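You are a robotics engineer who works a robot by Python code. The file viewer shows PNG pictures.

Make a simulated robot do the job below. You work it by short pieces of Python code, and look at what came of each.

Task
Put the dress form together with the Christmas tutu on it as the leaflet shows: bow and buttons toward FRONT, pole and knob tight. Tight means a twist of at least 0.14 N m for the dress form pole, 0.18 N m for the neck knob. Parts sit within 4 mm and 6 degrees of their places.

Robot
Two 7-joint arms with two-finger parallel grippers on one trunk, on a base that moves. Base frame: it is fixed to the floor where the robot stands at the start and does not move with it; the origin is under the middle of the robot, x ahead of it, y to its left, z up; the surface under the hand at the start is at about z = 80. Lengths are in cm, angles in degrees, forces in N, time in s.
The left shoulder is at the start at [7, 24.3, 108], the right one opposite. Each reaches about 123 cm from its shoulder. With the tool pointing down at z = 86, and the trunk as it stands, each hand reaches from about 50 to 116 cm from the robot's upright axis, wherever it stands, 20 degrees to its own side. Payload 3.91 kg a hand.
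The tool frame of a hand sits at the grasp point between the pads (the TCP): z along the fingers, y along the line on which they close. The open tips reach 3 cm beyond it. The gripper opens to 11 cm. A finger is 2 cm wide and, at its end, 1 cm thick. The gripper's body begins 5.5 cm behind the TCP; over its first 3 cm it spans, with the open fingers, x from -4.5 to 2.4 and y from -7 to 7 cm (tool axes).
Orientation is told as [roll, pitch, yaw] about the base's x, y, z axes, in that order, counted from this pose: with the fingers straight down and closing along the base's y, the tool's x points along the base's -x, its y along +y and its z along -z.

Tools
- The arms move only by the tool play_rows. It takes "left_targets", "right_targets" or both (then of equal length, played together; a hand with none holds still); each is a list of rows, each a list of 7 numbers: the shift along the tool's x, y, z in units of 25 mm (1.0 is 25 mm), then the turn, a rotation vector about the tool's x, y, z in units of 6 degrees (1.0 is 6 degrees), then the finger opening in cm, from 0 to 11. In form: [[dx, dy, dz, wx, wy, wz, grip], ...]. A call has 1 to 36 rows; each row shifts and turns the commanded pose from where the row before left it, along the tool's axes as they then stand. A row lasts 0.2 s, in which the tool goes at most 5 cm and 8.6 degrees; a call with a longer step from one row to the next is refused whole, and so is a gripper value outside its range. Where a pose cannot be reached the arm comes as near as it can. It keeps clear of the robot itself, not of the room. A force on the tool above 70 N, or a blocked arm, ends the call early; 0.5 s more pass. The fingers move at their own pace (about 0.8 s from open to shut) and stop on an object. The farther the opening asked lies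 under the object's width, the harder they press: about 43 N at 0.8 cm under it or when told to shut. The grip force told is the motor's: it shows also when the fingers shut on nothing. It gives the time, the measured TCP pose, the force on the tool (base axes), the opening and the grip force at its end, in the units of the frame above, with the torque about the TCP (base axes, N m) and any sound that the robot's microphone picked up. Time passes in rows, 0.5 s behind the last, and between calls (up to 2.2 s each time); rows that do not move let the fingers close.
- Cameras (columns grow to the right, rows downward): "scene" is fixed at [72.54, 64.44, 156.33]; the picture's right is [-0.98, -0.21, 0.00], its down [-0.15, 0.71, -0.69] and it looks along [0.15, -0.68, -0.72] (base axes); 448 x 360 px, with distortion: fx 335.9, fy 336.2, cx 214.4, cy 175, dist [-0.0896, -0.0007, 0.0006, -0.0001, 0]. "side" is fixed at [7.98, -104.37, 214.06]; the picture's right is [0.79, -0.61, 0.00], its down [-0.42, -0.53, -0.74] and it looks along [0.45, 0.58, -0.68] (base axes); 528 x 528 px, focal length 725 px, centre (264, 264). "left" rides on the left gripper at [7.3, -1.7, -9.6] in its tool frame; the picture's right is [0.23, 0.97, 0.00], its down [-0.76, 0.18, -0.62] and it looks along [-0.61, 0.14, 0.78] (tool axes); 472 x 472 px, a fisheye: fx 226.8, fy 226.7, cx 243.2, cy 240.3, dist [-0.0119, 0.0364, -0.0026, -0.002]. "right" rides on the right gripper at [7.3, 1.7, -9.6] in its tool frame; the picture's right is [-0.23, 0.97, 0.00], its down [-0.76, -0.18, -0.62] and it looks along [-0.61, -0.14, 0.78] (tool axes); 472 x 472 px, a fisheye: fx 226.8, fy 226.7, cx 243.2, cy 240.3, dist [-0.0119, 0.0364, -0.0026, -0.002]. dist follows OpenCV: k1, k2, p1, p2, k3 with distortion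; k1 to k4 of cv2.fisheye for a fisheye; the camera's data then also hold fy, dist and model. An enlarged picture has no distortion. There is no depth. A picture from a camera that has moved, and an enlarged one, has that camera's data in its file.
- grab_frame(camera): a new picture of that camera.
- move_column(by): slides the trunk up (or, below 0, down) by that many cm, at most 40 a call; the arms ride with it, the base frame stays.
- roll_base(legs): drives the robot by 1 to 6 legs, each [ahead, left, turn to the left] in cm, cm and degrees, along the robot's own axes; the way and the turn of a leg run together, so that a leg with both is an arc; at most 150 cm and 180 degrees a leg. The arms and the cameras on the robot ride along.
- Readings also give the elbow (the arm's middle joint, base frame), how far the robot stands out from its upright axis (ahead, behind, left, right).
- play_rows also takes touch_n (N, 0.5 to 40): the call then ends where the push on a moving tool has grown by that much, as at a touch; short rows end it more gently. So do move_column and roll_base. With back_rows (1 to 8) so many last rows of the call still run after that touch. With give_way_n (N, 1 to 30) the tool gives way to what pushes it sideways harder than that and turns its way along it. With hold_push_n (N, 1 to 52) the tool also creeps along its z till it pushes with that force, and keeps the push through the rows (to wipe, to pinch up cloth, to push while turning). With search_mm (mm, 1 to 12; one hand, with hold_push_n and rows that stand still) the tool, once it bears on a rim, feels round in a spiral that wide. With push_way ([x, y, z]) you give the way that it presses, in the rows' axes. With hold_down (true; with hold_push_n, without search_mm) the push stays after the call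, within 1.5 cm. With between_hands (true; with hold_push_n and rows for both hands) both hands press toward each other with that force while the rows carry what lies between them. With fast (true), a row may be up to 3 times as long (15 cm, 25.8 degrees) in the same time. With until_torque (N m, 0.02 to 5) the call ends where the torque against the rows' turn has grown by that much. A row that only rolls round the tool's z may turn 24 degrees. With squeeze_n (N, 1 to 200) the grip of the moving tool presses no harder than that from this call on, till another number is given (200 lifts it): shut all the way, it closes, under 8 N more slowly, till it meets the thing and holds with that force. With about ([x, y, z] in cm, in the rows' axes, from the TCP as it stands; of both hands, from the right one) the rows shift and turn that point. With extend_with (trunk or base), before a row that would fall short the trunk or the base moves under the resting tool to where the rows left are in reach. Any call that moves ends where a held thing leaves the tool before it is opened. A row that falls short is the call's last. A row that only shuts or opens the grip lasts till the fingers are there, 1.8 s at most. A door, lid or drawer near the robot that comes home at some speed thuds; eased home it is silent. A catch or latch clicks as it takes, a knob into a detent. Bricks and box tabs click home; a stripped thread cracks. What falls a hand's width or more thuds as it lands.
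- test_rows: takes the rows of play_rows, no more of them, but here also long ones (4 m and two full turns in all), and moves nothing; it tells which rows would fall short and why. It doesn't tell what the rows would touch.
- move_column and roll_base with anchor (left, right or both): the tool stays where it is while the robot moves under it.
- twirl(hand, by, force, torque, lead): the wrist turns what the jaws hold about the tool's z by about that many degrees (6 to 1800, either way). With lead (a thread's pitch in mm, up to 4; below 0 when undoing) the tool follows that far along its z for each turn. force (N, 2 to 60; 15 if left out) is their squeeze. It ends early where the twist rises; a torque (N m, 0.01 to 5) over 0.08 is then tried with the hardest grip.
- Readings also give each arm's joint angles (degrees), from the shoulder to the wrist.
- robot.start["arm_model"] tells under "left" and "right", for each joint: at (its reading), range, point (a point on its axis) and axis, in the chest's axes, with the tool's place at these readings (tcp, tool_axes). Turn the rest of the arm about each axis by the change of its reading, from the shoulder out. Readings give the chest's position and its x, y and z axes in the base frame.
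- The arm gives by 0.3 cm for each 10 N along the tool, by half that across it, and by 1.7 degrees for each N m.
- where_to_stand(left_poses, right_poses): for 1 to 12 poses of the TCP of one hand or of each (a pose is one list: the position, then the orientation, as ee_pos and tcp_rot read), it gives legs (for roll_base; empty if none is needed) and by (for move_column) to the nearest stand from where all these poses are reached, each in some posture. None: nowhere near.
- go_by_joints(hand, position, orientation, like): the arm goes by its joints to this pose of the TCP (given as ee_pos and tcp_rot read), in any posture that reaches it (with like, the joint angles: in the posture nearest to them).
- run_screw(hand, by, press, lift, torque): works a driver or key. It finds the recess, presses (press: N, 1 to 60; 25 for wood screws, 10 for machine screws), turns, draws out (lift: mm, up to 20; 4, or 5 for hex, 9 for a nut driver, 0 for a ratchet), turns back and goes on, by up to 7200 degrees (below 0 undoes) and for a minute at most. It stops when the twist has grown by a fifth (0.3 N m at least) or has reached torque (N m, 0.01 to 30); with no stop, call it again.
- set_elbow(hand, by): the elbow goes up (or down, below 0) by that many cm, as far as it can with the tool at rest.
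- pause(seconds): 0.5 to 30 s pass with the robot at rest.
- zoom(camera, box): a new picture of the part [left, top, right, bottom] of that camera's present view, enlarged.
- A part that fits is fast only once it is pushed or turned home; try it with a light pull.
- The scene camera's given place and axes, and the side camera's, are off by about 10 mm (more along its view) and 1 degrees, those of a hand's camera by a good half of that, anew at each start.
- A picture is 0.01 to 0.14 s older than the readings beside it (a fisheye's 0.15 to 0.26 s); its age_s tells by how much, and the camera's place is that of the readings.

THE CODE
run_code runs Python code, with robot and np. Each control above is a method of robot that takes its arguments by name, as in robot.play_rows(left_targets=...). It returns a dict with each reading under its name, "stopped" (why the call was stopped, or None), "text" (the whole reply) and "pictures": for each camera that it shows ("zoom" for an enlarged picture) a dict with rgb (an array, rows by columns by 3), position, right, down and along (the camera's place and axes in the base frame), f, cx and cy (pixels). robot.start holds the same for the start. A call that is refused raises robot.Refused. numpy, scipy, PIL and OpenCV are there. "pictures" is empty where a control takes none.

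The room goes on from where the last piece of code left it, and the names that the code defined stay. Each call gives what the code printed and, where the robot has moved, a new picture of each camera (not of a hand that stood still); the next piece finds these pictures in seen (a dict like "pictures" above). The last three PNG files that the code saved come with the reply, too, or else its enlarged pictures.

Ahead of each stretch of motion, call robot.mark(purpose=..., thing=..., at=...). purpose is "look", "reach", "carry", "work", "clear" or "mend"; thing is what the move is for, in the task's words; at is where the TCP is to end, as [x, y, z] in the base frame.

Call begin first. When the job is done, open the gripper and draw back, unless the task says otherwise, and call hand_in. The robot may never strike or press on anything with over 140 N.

Request:
begin()

```text
The code runs in /workdir/runs/start0.
time: 0.0
left_ee_pos: [66.05, 29.88, 112.45]
left_tcp_rot: [0.0, 0.1, 0.0]
left_wrist_force: [0.4, 0.4, -0.5]
left_torque: [0.01, 0.0, 0.01]
left_opening: 11.0
left_grip_force: 0.1
left_joint angles: [90.3, 55.8, -62.0, 114.2, -77.9, 115.3, -118.9]
left_elbow: [40.06, 67.22, 110.1]
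right_ee_pos: [70.88, -21.29, 110.45]
right_tcp_rot: [0.0, 0.2, 0.0]
right_wrist_force: [-0.3, -1.0, -0.2]
right_torque: [0.03, 0.03, -0.03]
right_opening: 10.98
right_grip_force: 0.1
right_joint angles: [87.8, 45.4, -62.0, 109.0, -82.9, 115.3, -115.2]
right_elbow: [47.44, -60.46, 108.18]
trunk travel left (down, up): [-52.5, 41.5]
robot x, y, heading: [-0.08, -0.12, -0.1]
stands out: [77.0, 27.0, 76.7, 69.9]
chest position: [1.03, 0.12, 107.98]
chest axes: [[1.0, 0.0, -0.0093], [0.0, 1.0, -0.0006], [0.0093, 0.0006, 1.0]]
at 0 s; pictures: scene, right, left, side
```

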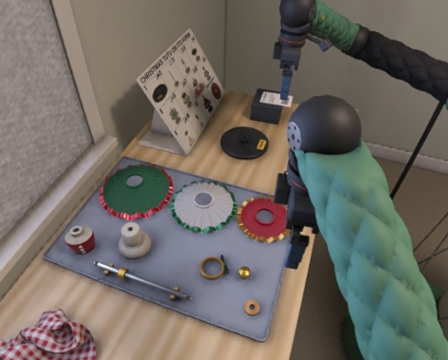

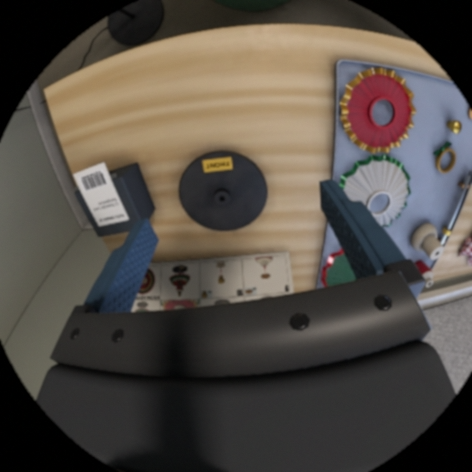

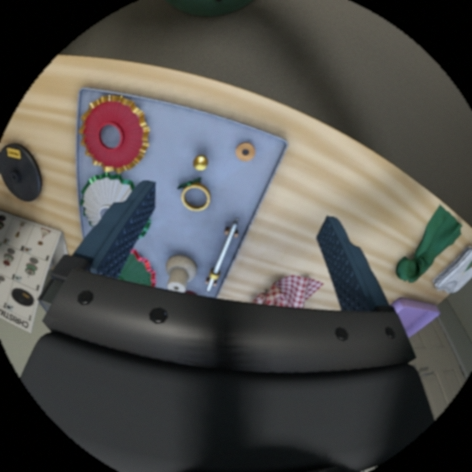

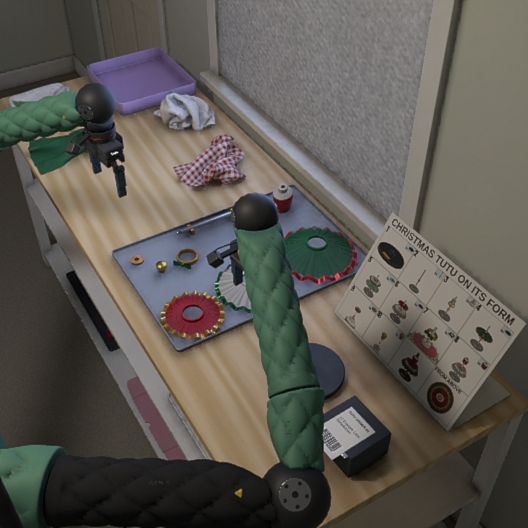

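```python
from PIL import Image
import os
def save(p,name):
    Image.fromarray(p['rgb'].astype(np.uint8)).save(name)
print(robot.start.keys())
r=robot.zoom(camera='side',box=[330,205,528,435]); p=r['pictures']['zoom']; print(p['rgb'].shape,{k:v for k,v in p.items() if k!='rgb'}); save(p,'a.png')
r=robot.zoom(camera='scene',box=[125,25,235,160]); p=r['pictures']['zoom']; save(p,'b.png')
r=robot.zoom(camera='scene',box=[40,150,300,350]); p=r['pictures']['zoom']; save(p,'c.png')
print(robot.start['arm_model'])
```

```text
dict_keys(['stopped', 'text', 'time', 'left_ee_pos', 'left_tcp_rot', 'left_wrist_force', 'left_torque', 'left_opening', 'left_grip_force', 'left_joint angles', 'left_elbow', 'right_ee_pos', 'right_tcp_rot', 'right_wrist_force', 'right_torque', 'right_opening', 'right_grip_force', 'right_joint angles', 'right_elbow', 'trunk travel left (down, up)', 'robot x, y, heading', 'stands out', 'chest position', 'chest axes', 'pictures', 'arm_model'])
(528, 528, 3) {'position': array([   7.98, -104.37,  214.06]), 'right': array([ 0.7886, -0.6149,  0.    ]), 'down': array([-0.4156, -0.533 , -0.737 ]), 'along': array([ 0.4532,  0.5812, -0.6758]), 'f': 1665.1, 'cx': -78.1, 'cy': 135.4, 'age_s': 0.052}
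{'left': {'at': [90.33, 55.84, -62.04, 114.24, -77.85, 115.25, -118.9], 'range': [[-66.0, 170.0], [-23.0, 147.0], [-147.0, 147.0], [2.0, 144.0], [-164.0, 164.0], [-115.0, 115.0], [-172.0, 172.0]], 'point': [[5.99, 15.52, 0.14], [5.99, 24.18, 0.15], [15.1, 37.61, 0.29], [39.04, 67.09, 2.41], [48.9, 56.48, 10.1], [63.48, 29.59, 24.82], [63.58, 29.6, 19.32]], 'axis': [[0.0, -1.0, -0.0006], [-0.0151, -0.0006, 0.9999], [-0.5614, -0.8275, -0.009], [0.4013, -0.2627, -0.8775], [-0.4295, 0.7922, -0.4336], [0.8753, 0.4833, 0.0158], [-0.0176, -0.0008, 0.9998]], 'slides': [False, False, False, False, False, False, False], 'tcp': [63.82, 29.61, 5.82], 'tool_axes': [[-0.9998, -0.0001, -0.0176], [-0.0001, 1.0, 0.0008], [0.0176, 0.0008, -0.9998]]}, 'right': {'at': [87.82, 45.37, -61.96, 109.02, -82.86, 115.31, -115.18], 'range': [[-66.0, 170.0], [-23.0, 147.0], [-147.0, 147.0], [2.0, 144.0], [-164.0, 164.0], [-115.0, 115.0], [-172.0, 172.0]], 'point': [[5.99, -15.65, 0.12], [5.99, -24.32, 0.12], [17.38, -35.86, -0.22], [46.35, -60.51, 0.68], [55.62, -49.19, 8.09], [68.43, -21.43, 22.83], [68.53, -21.43, 17.33]], 'axis': [[0.0, -1.0, -0.0006], [-0.0288, 0.0006, -0.9996], [0.7022, -0.7117, -0.0207], [-0.3091, -0.3308, 0.8916], [0.3775, 0.8179, 0.4343], [-0.9046, 0.426, -0.0161], [0.0178, 0.0, -0.9998]], 'slides': [False, False, False, False, False, False, False], 'tcp': [68.77, -21.42, 3.84], 'tool_axes': [[-0.9998, 0.0007, -0.0178], [0.0007, 1.0, 0.0], [0.0178, 0.0, -0.9998]]}}
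at 0 s; pictures: a.png, b.png, c.png
```

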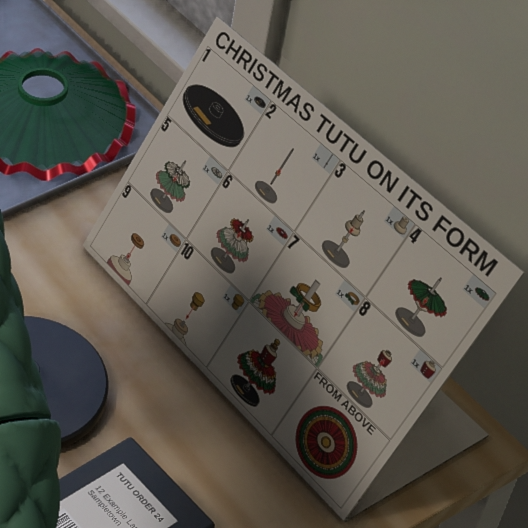

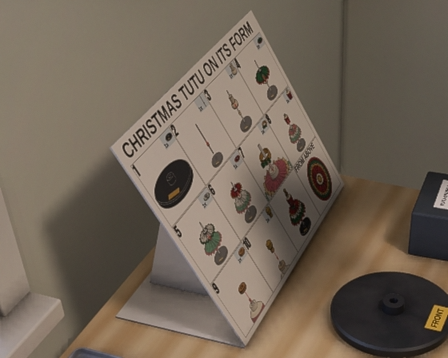

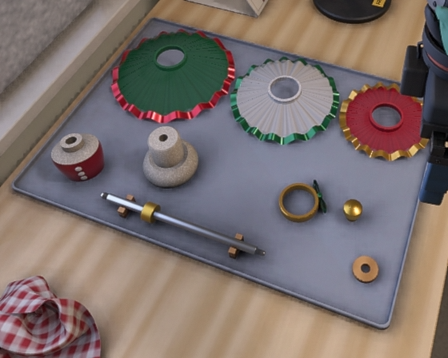

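```python
def zoom(cam,box,name=None,scale=None):
    r=robot.zoom(camera=cam,box=list(box)); p=r['pictures']['zoom']
    if name:
        im=Image.fromarray(p['rgb'].astype(np.uint8))
        if scale: im=im.resize((int(im.width*scale),int(im.height*scale)),Image.LANCZOS)
        im.save(name)
    return p
zoom('side',[365,225,445,305],'a.png',1.7)
zoom('side',[425,255,510,340],'b.png',1.7)
zoom('side',[345,260,430,345],'c.png',1.7)
```

```text
at 0 s; pictures: a.png, b.png, c.png
```

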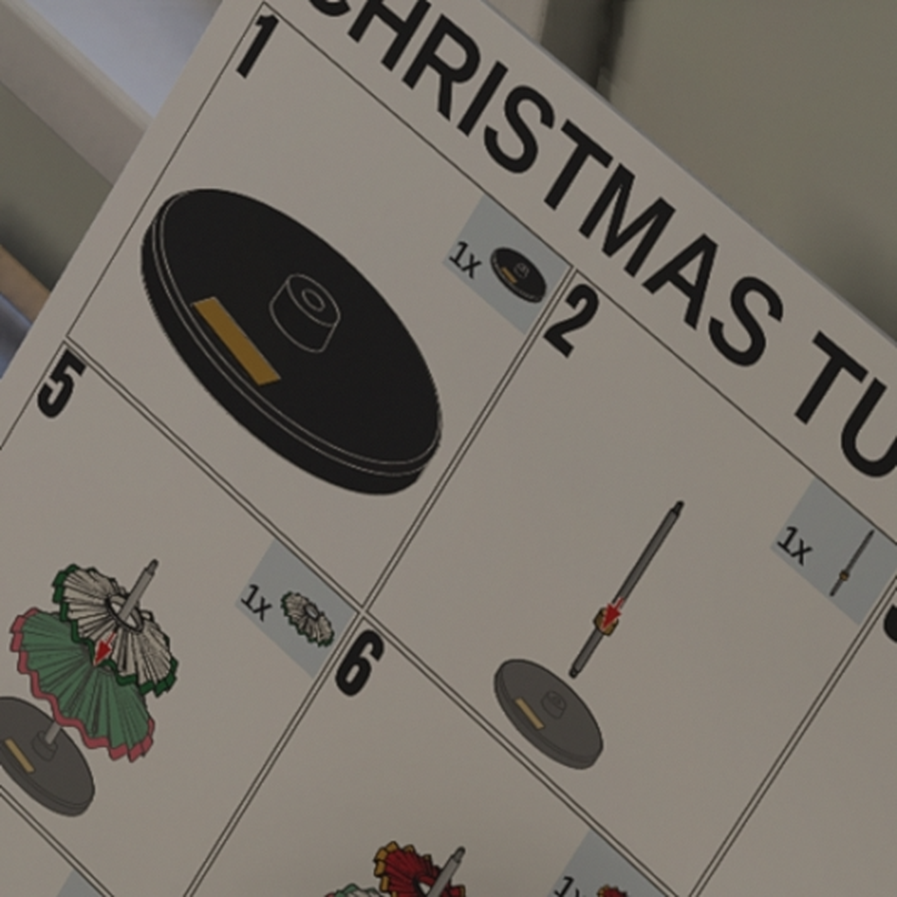

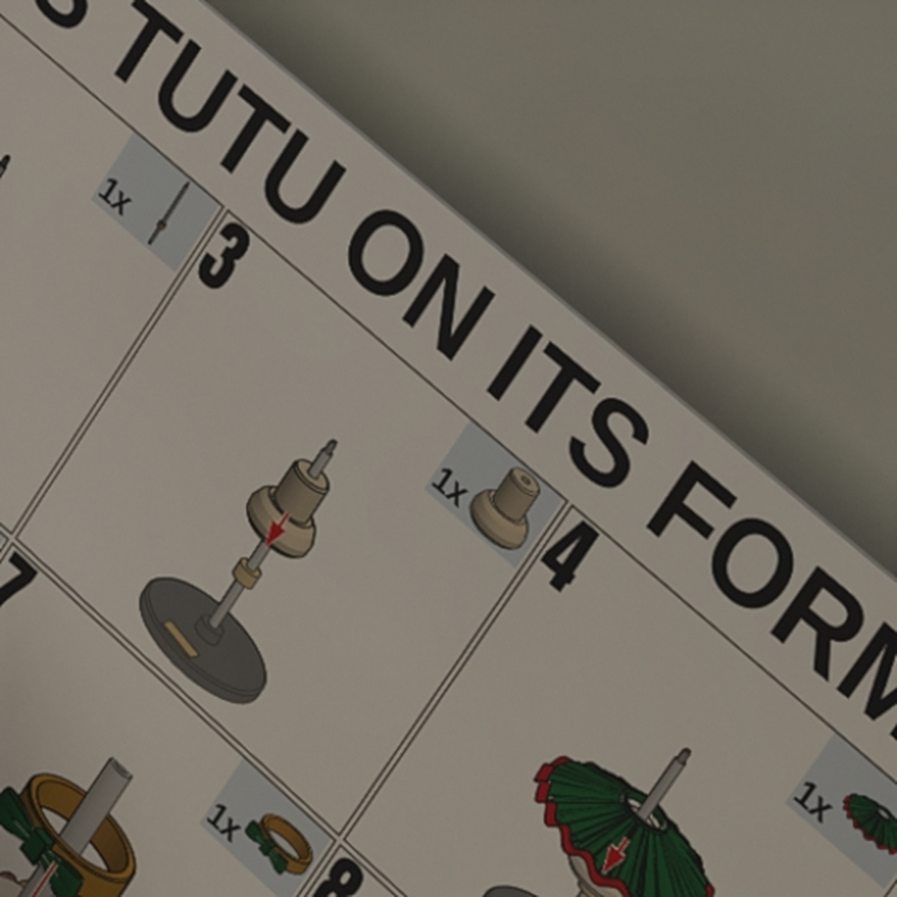

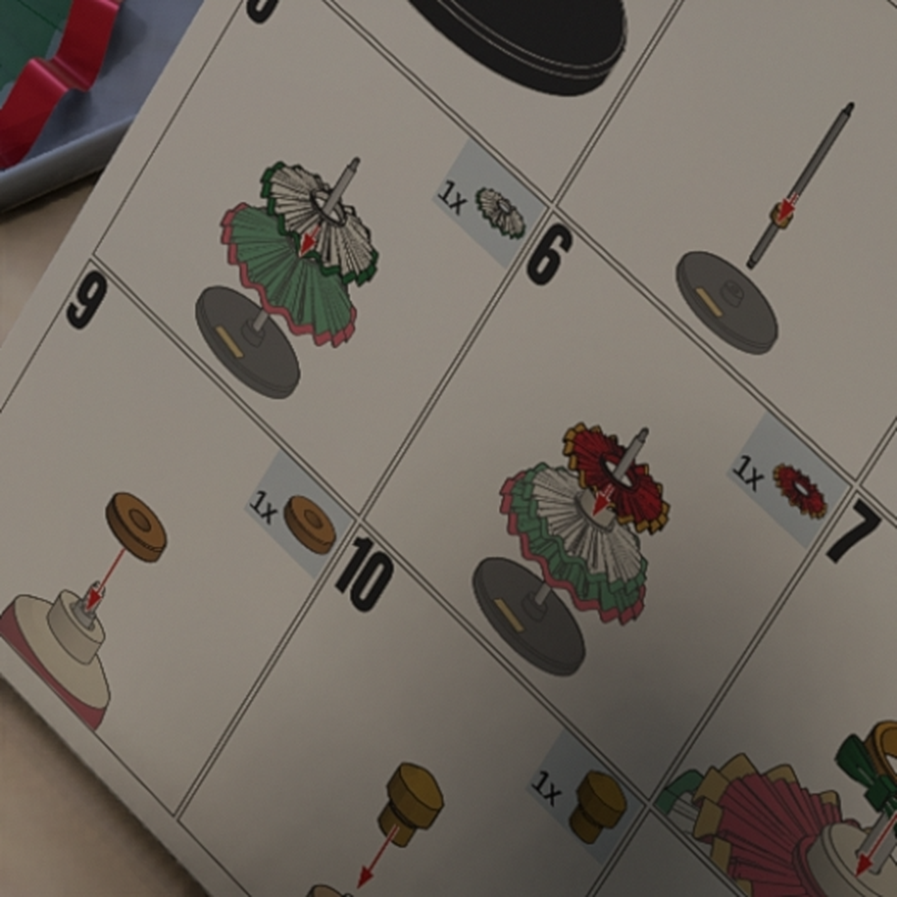

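```python
zoom('side',[395,300,480,385],'a.png',1.7)
zoom('side',[400,345,485,430],'b.png',1.7)
zoom('side',[335,290,420,375],'c.png',1.7)
```

```text
at 0 s; pictures: a.png, b.png, c.png
```

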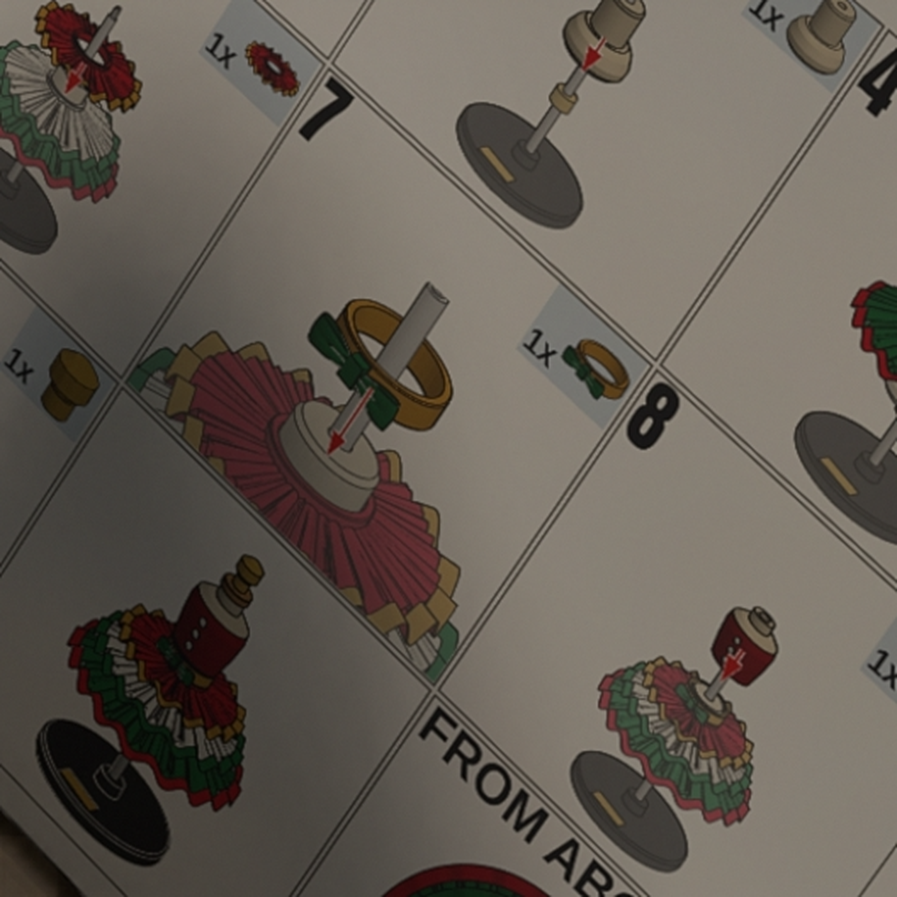

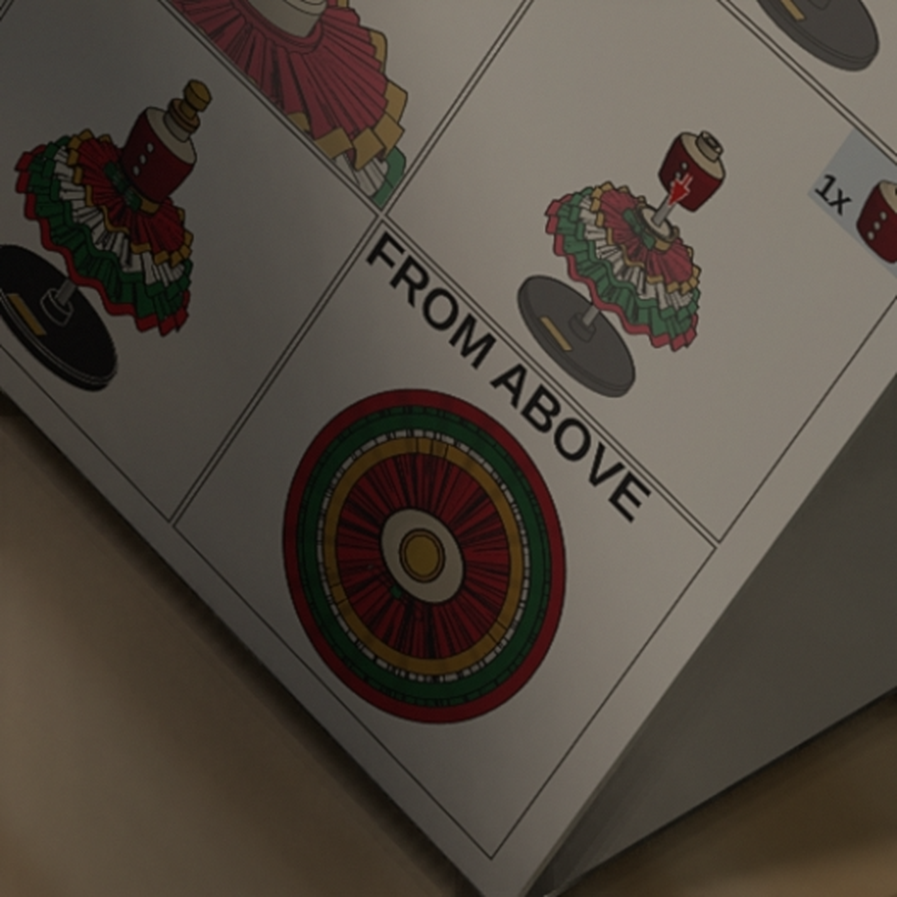

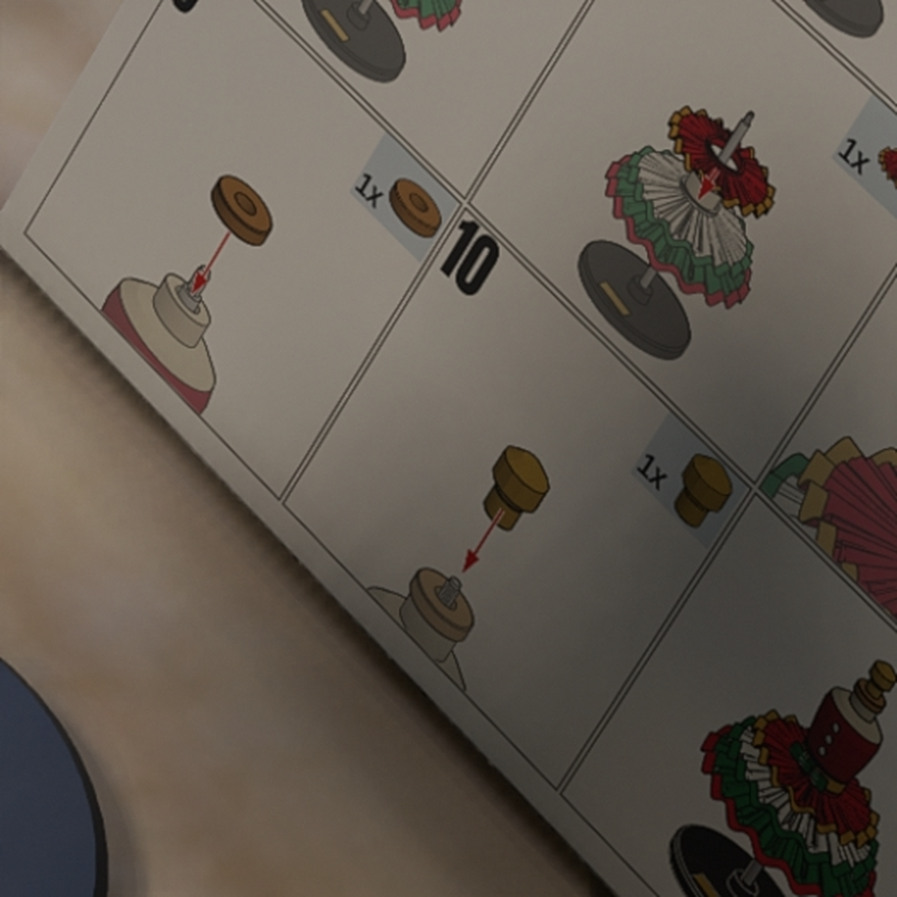

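```python
zoom('scene',[85,245,205,315],'a.png',2)
zoom('scene',[55,210,165,275],'b.png',2)
zoom('scene',[190,245,275,325],'c.png',2)
```

```text
at 0 s; pictures: a.png, b.png, c.png
```

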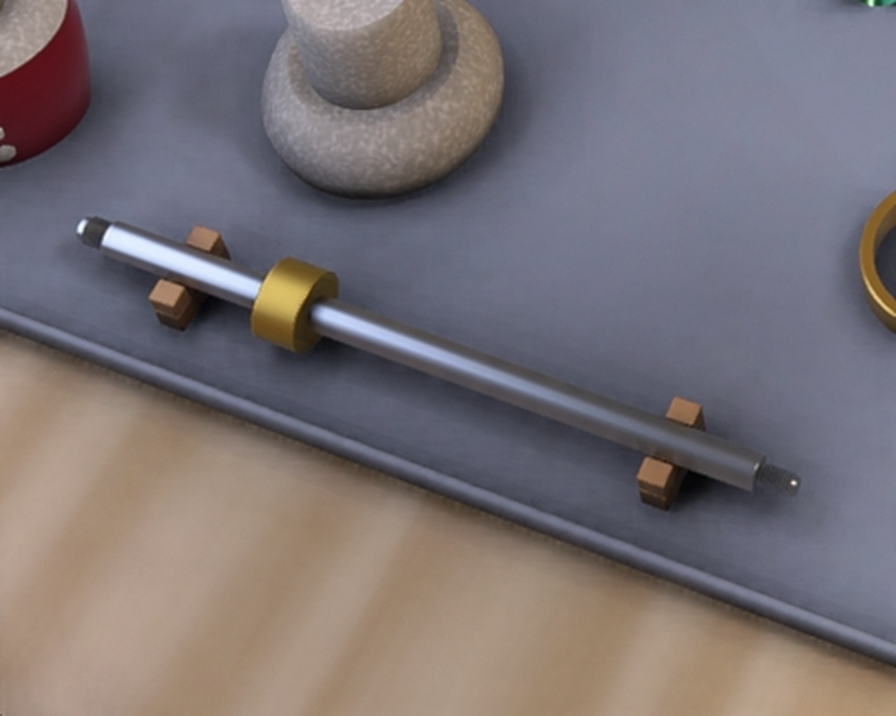

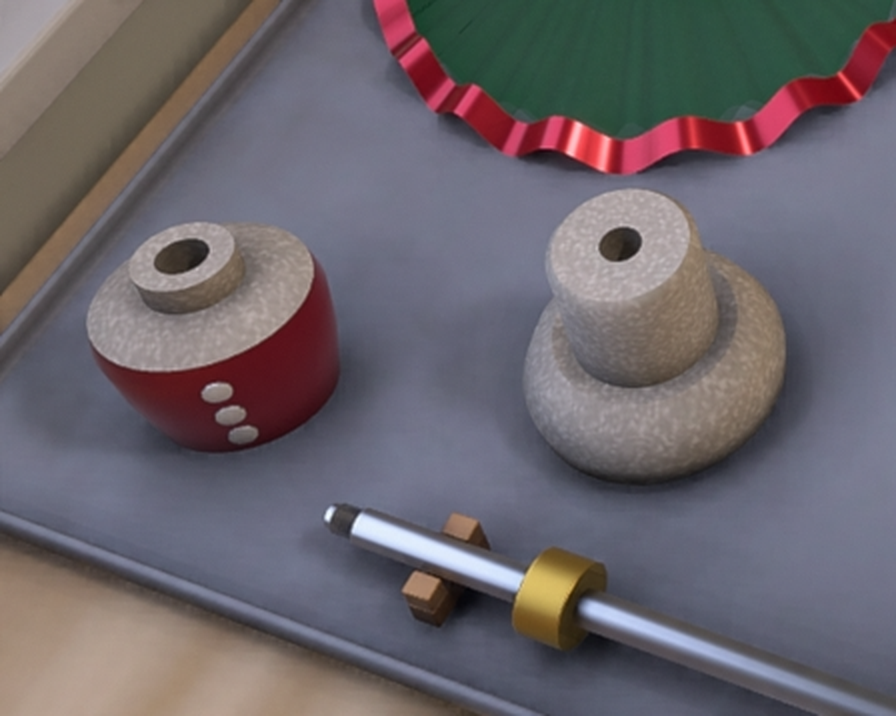

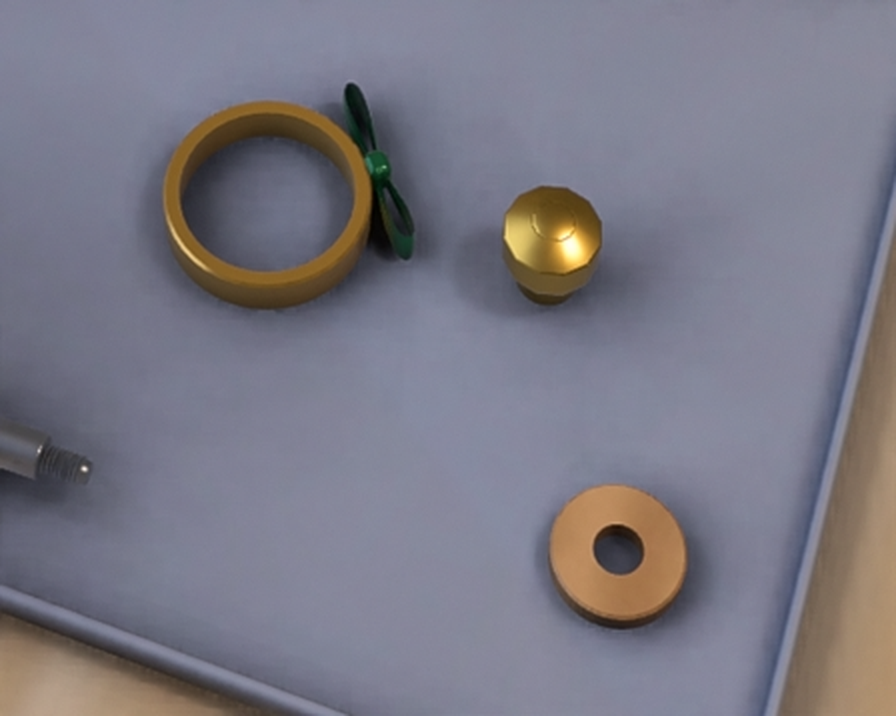

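```python
p=zoom('right',[165,135,280,250],'a.png',2);print({k:v for k,v in p.items() if k!='rgb'})
p=zoom('left',[150,130,280,310],'b.png',2);print({k:v for k,v in p.items() if k!='rgb'})
p=zoom('right',[310,50,472,300],'c.png',2);print({k:v for k,v in p.items() if k!='rgb'})
for c in robot.start['pictures']:
    print(c,{k:v for k,v in robot.start['pictures'][c].items() if k!='rgb'})
```

```text
{'position': array([ 63.5 , -19.64, 120.07]), 'right': array([ 0.2276,  0.9738, -0.0011]), 'down': array([ 0.762 , -0.1775,  0.6228]), 'along': array([ 0.6061, -0.1426, -0.7824]), 'f': 829.4, 'cx': 323.8, 'cy': 434.7, 'age_s': 0.198}
{'position': array([ 58.66,  28.06, 122.07]), 'right': array([-2.285e-01,  9.735e-01, -1.000e-04]), 'down': array([0.7618, 0.1788, 0.6226]), 'along': array([ 0.6061,  0.1422, -0.7826]), 'f': 523.0, 'cx': 313.9, 'cy': 295.1, 'age_s': 0.227}
{'position': array([ 63.5 , -19.64, 120.07]), 'right': array([ 0.2276,  0.9738, -0.0011]), 'down': array([ 0.762 , -0.1775,  0.6228]), 'along': array([ 0.6061, -0.1426, -0.7824]), 'f': 184.7, 'cx': 75.8, 'cy': 395.8, 'age_s': 0.198}
scene {'position': array([ 72.54,  64.44, 156.33]), 'right': array([-0.9774, -0.2114,  0.    ]), 'down': array([-0.1526,  0.7057, -0.6919]), 'along': array([ 0.1463, -0.6762, -0.722 ]), 'f': 335.9, 'cx': 214.4, 'cy': 175.0, 'fy': 336.2, 'dist': array([-0.0896, -0.0007,  0.0006, -0.0001,  0.    ]), 'model': 'radial', 'age_s': 0.039}
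right {'position': array([ 63.5 , -19.64, 120.07]), 'right': array([ 0.2276,  0.9738, -0.0011]), 'down': array([ 0.762 , -0.1775,  0.6228]), 'along': array([ 0.6061, -0.1426, -0.7824]), 'f': 226.8, 'cx': 243.2, 'cy': 240.3, 'fy': 226.7, 'dist': array([-0.0119,  0.0364, -0.0026, -0.002 ]), 'model': 'fisheye', 'age_s': 0.198}
left {'position': array([ 58.66,  28.06, 122.07]), 'right': array([-2.285e-01,  9.735e-01, -1.000e-04]), 'down': array([0.7618, 0.1788, 0.6226]), 'along': array([ 0.6061,  0.1422, -0.7826]), 'f': 226.8, 'cx': 243.2, 'cy': 240.3, 'fy': 226.7, 'dist': array([-0.0119,  0.0364, -0.0026, -0.002 ]), 'model': 'fisheye', 'age_s': 0.227}
side {'position': array([   7.98, -104.37,  214.06]), 'right': array([ 0.7886, -0.6149,  0.    ]), 'down': array([-0.4156, -0.533 , -0.737 ]), 'along': array([ 0.4532,  0.5812, -0.6758]), 'f': 725.3, 'cx': 264.0, 'cy': 264.0, 'age_s': 0.052}
at 0 s; pictures: a.png, b.png, c.png
```

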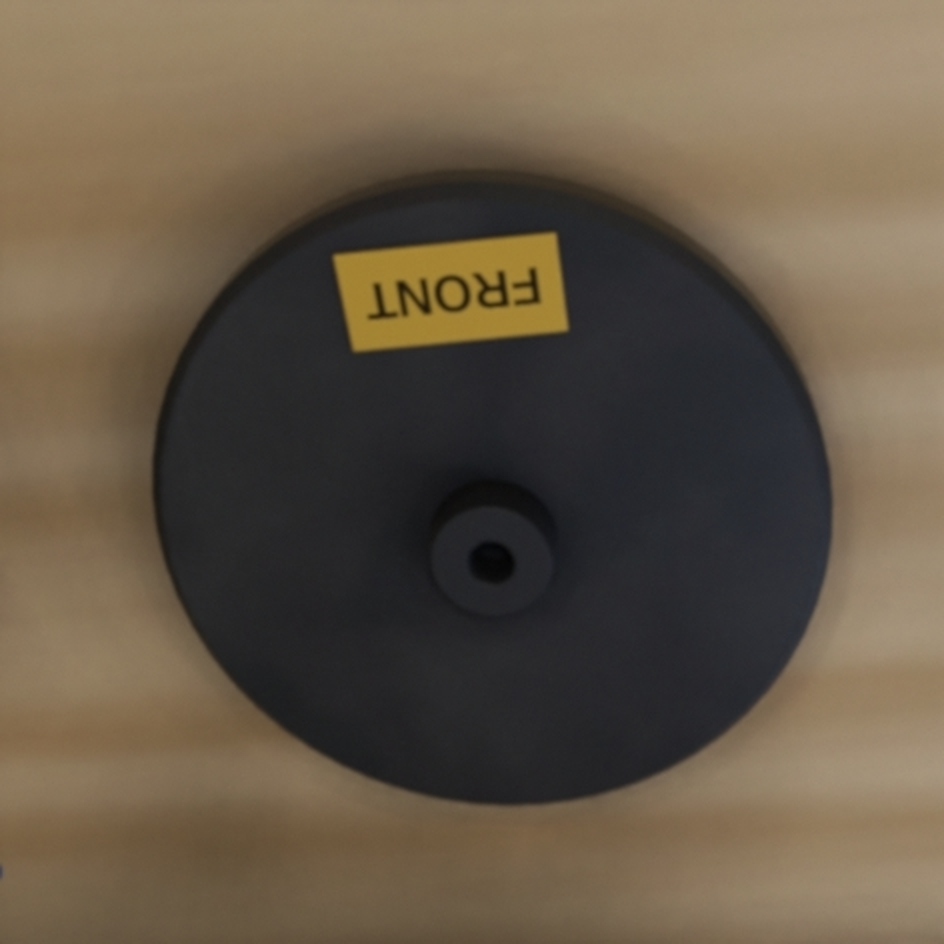

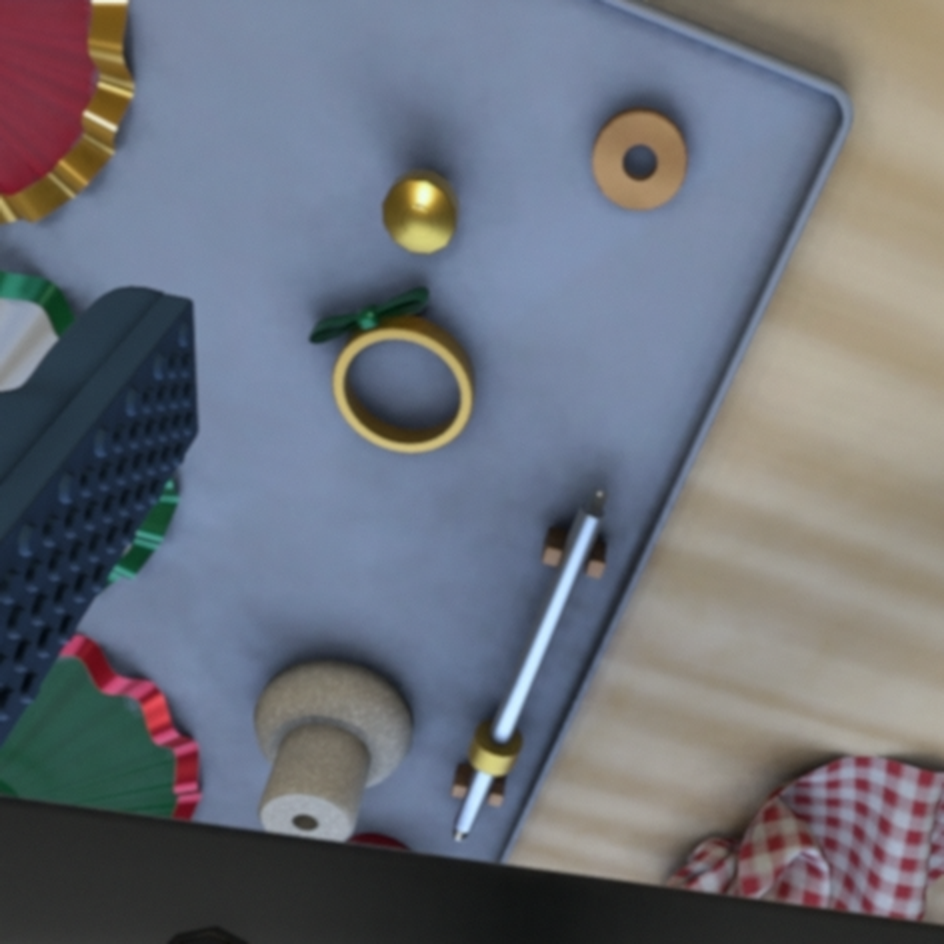

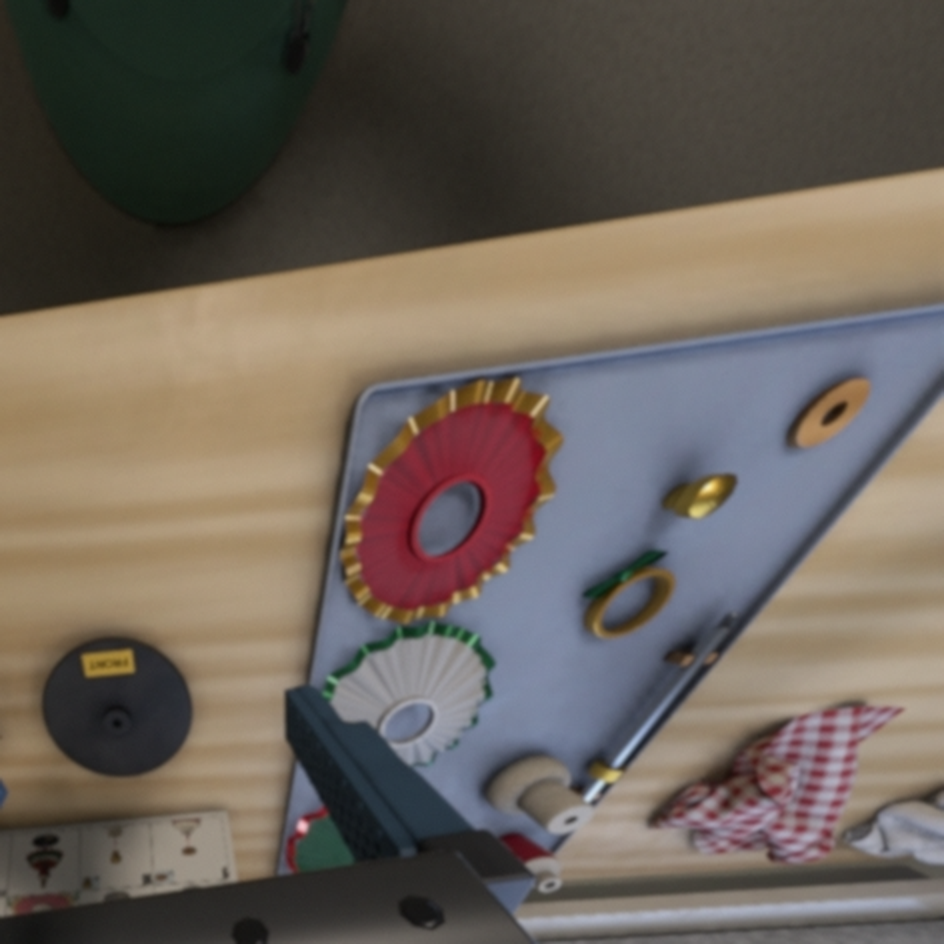

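```python
import cv2
from scipy.spatial.transform import Rotation as Rot
from scipy.optimize import least_squares
np.set_printoptions(precision=3,suppress=True,linewidth=160)
Z={}
def zz(key,cam,box,name=None,scale=2):
    p=zoom(cam,box,name,scale); p=dict(p); p['s']=scale; p['cam']=cam; Z[key]=p; return p
def Rc(p): return np.array([p['right'],p['down'],p['along']],float)
def ray(p,u,v):
    s=p.get('s',1); u=(u+.5)/s-.5; v=(v+.5)/s-.5
    if 'dist' in p:
        K=np.array([[p['f'],0,p['cx']],[0,p.get('fy',p['f']),p['cy']],[0,0,1.]])
        pt=np.array([[[u,v]]],float)
        if p['model']=='fisheye': q=cv2.fisheye.undistortPoints(pt,K,np.array(p['dist'],float))[0,0]
        else: q=cv2.undistortPoints(pt,K,np.array(p['dist'],float))[0,0]
        d=np.array([q[0],q[1],1])
    else: d=np.array([(u-p['cx'])/p['f'],(v-p['cy'])/p['f'],1])
    d=Rc(p).T@d
    return np.array(p['position'],float),d/np.linalg.norm(d)
def proj(p,X):
    X=np.atleast_2d(np.array(X,float)); c=(X-p['position'])@Rc(p).T
    if 'dist' in p:
        K=np.array([[p['f'],0,p['cx']],[0,p.get('fy',p['f']),p['cy']],[0,0,1.]])
        if p['model']=='fisheye': q=cv2.fisheye.projectPoints(c[None],np.zeros(3),np.zeros(3),K,np.array(p['dist'],float))[0][0]
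        else: q=cv2.projectPoints(c,np.zeros(3),np.zeros(3),K,np.array(p['dist'],float))[0][:,0]
    else: q=c[:,:2]/c[:,2:]*p['f']+[p['cx'],p['cy']]
    s=p.get('s',1); q=(q+.5)*s-.5
    return q[0] if len(q)==1 else q
def onz(p,u,v,z):
    o,d=ray(p,u,v); return o+d*(z-o[2])/d[2]
def tri(obs):
    A=np.zeros((3,3));b=np.zeros(3);rs=[]
    for p,u,v in obs:
        o,d=ray(p,u,v); M=np.eye(3)-np.outer(d,d); A+=M;b+=M@o; rs.append((o,M))
    X=np.linalg.solve(A,b); return X,[round(float(np.linalg.norm(M@(X-o))),2) for o,M in rs]
zz('s_base','scene',[210,115,280,171],'a.png')
zz('d_small','side',[105,215,215,325],'b.png')
zz('d_far','side',[260,175,370,285],'c.png')
```

```text
at 0 s; pictures: a.png, b.png, c.png
```

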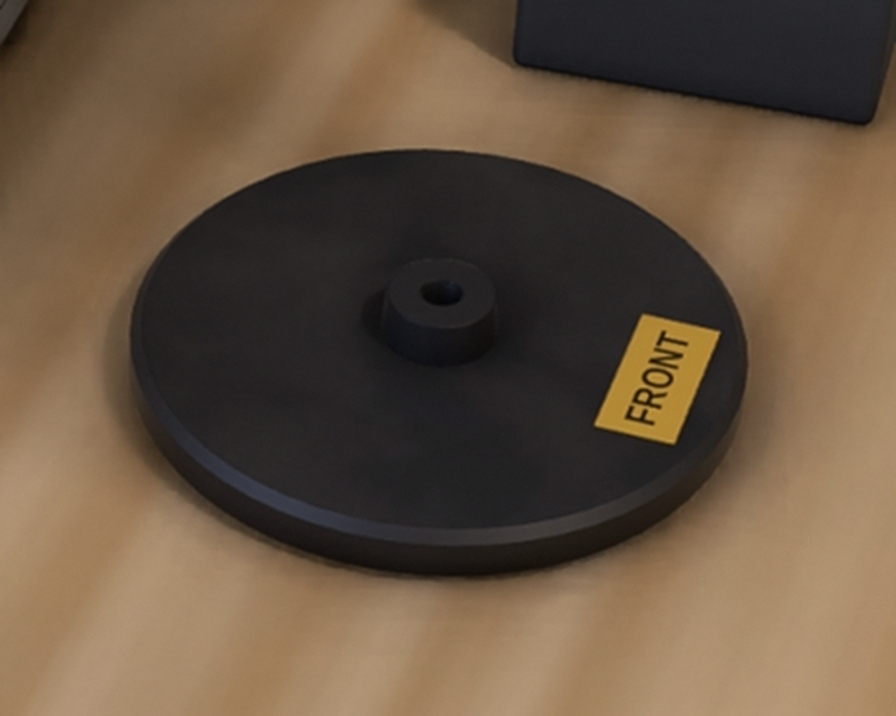

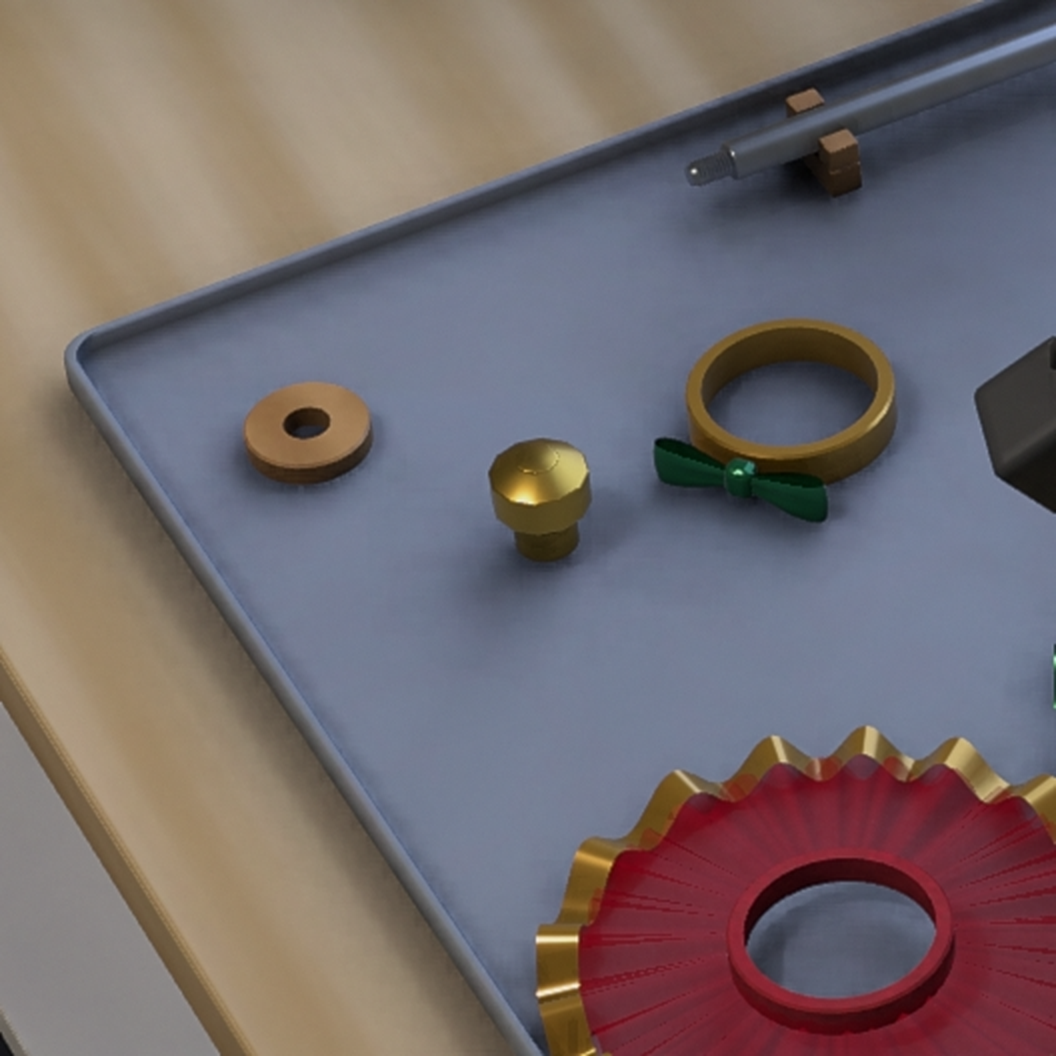

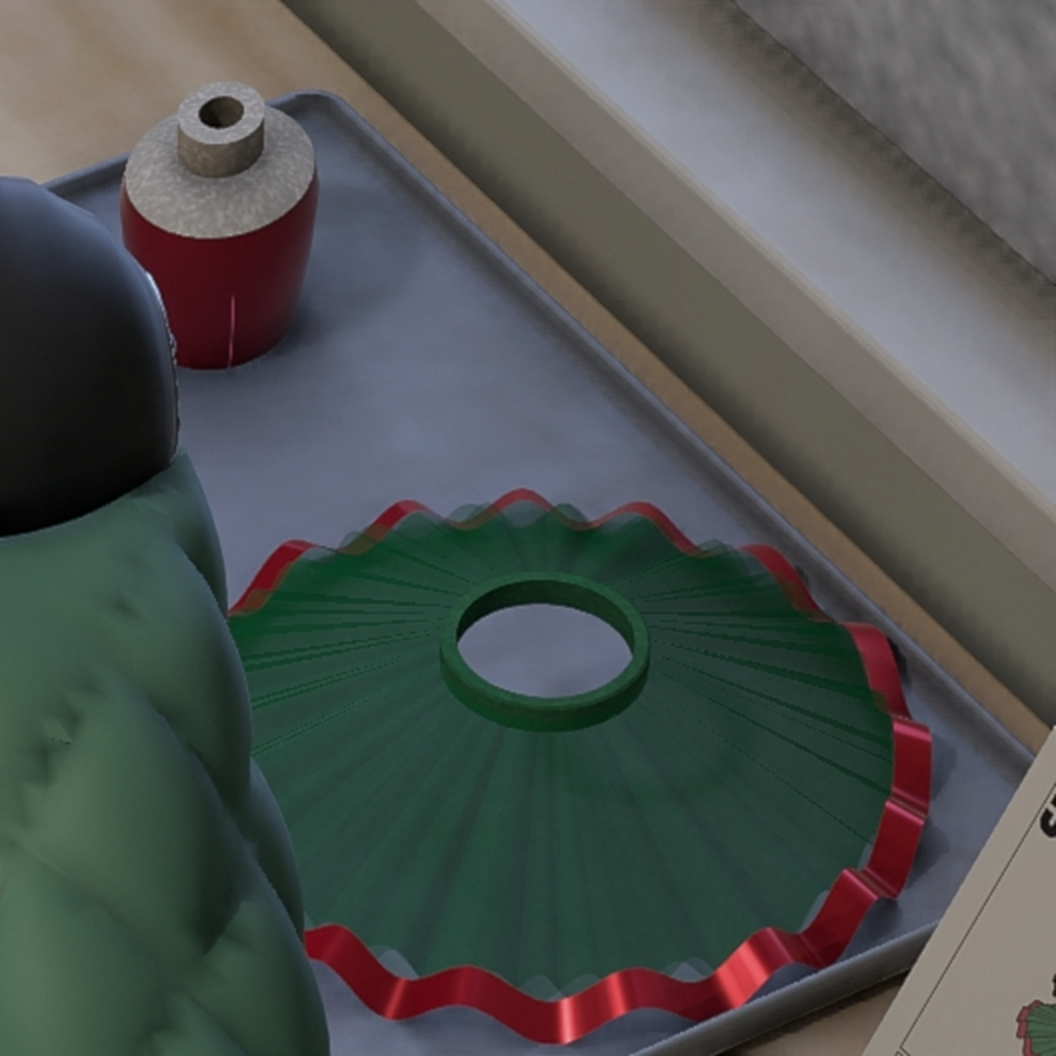

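```python
zz('s_green','scene',[90,155,185,231],'a.png')
zz('s_wr','scene',[165,165,295,269],'b.png')
zz('d_red','side',[150,255,260,365],'c.png')
```

```text
at 0 s; pictures: a.png, b.png, c.png
```

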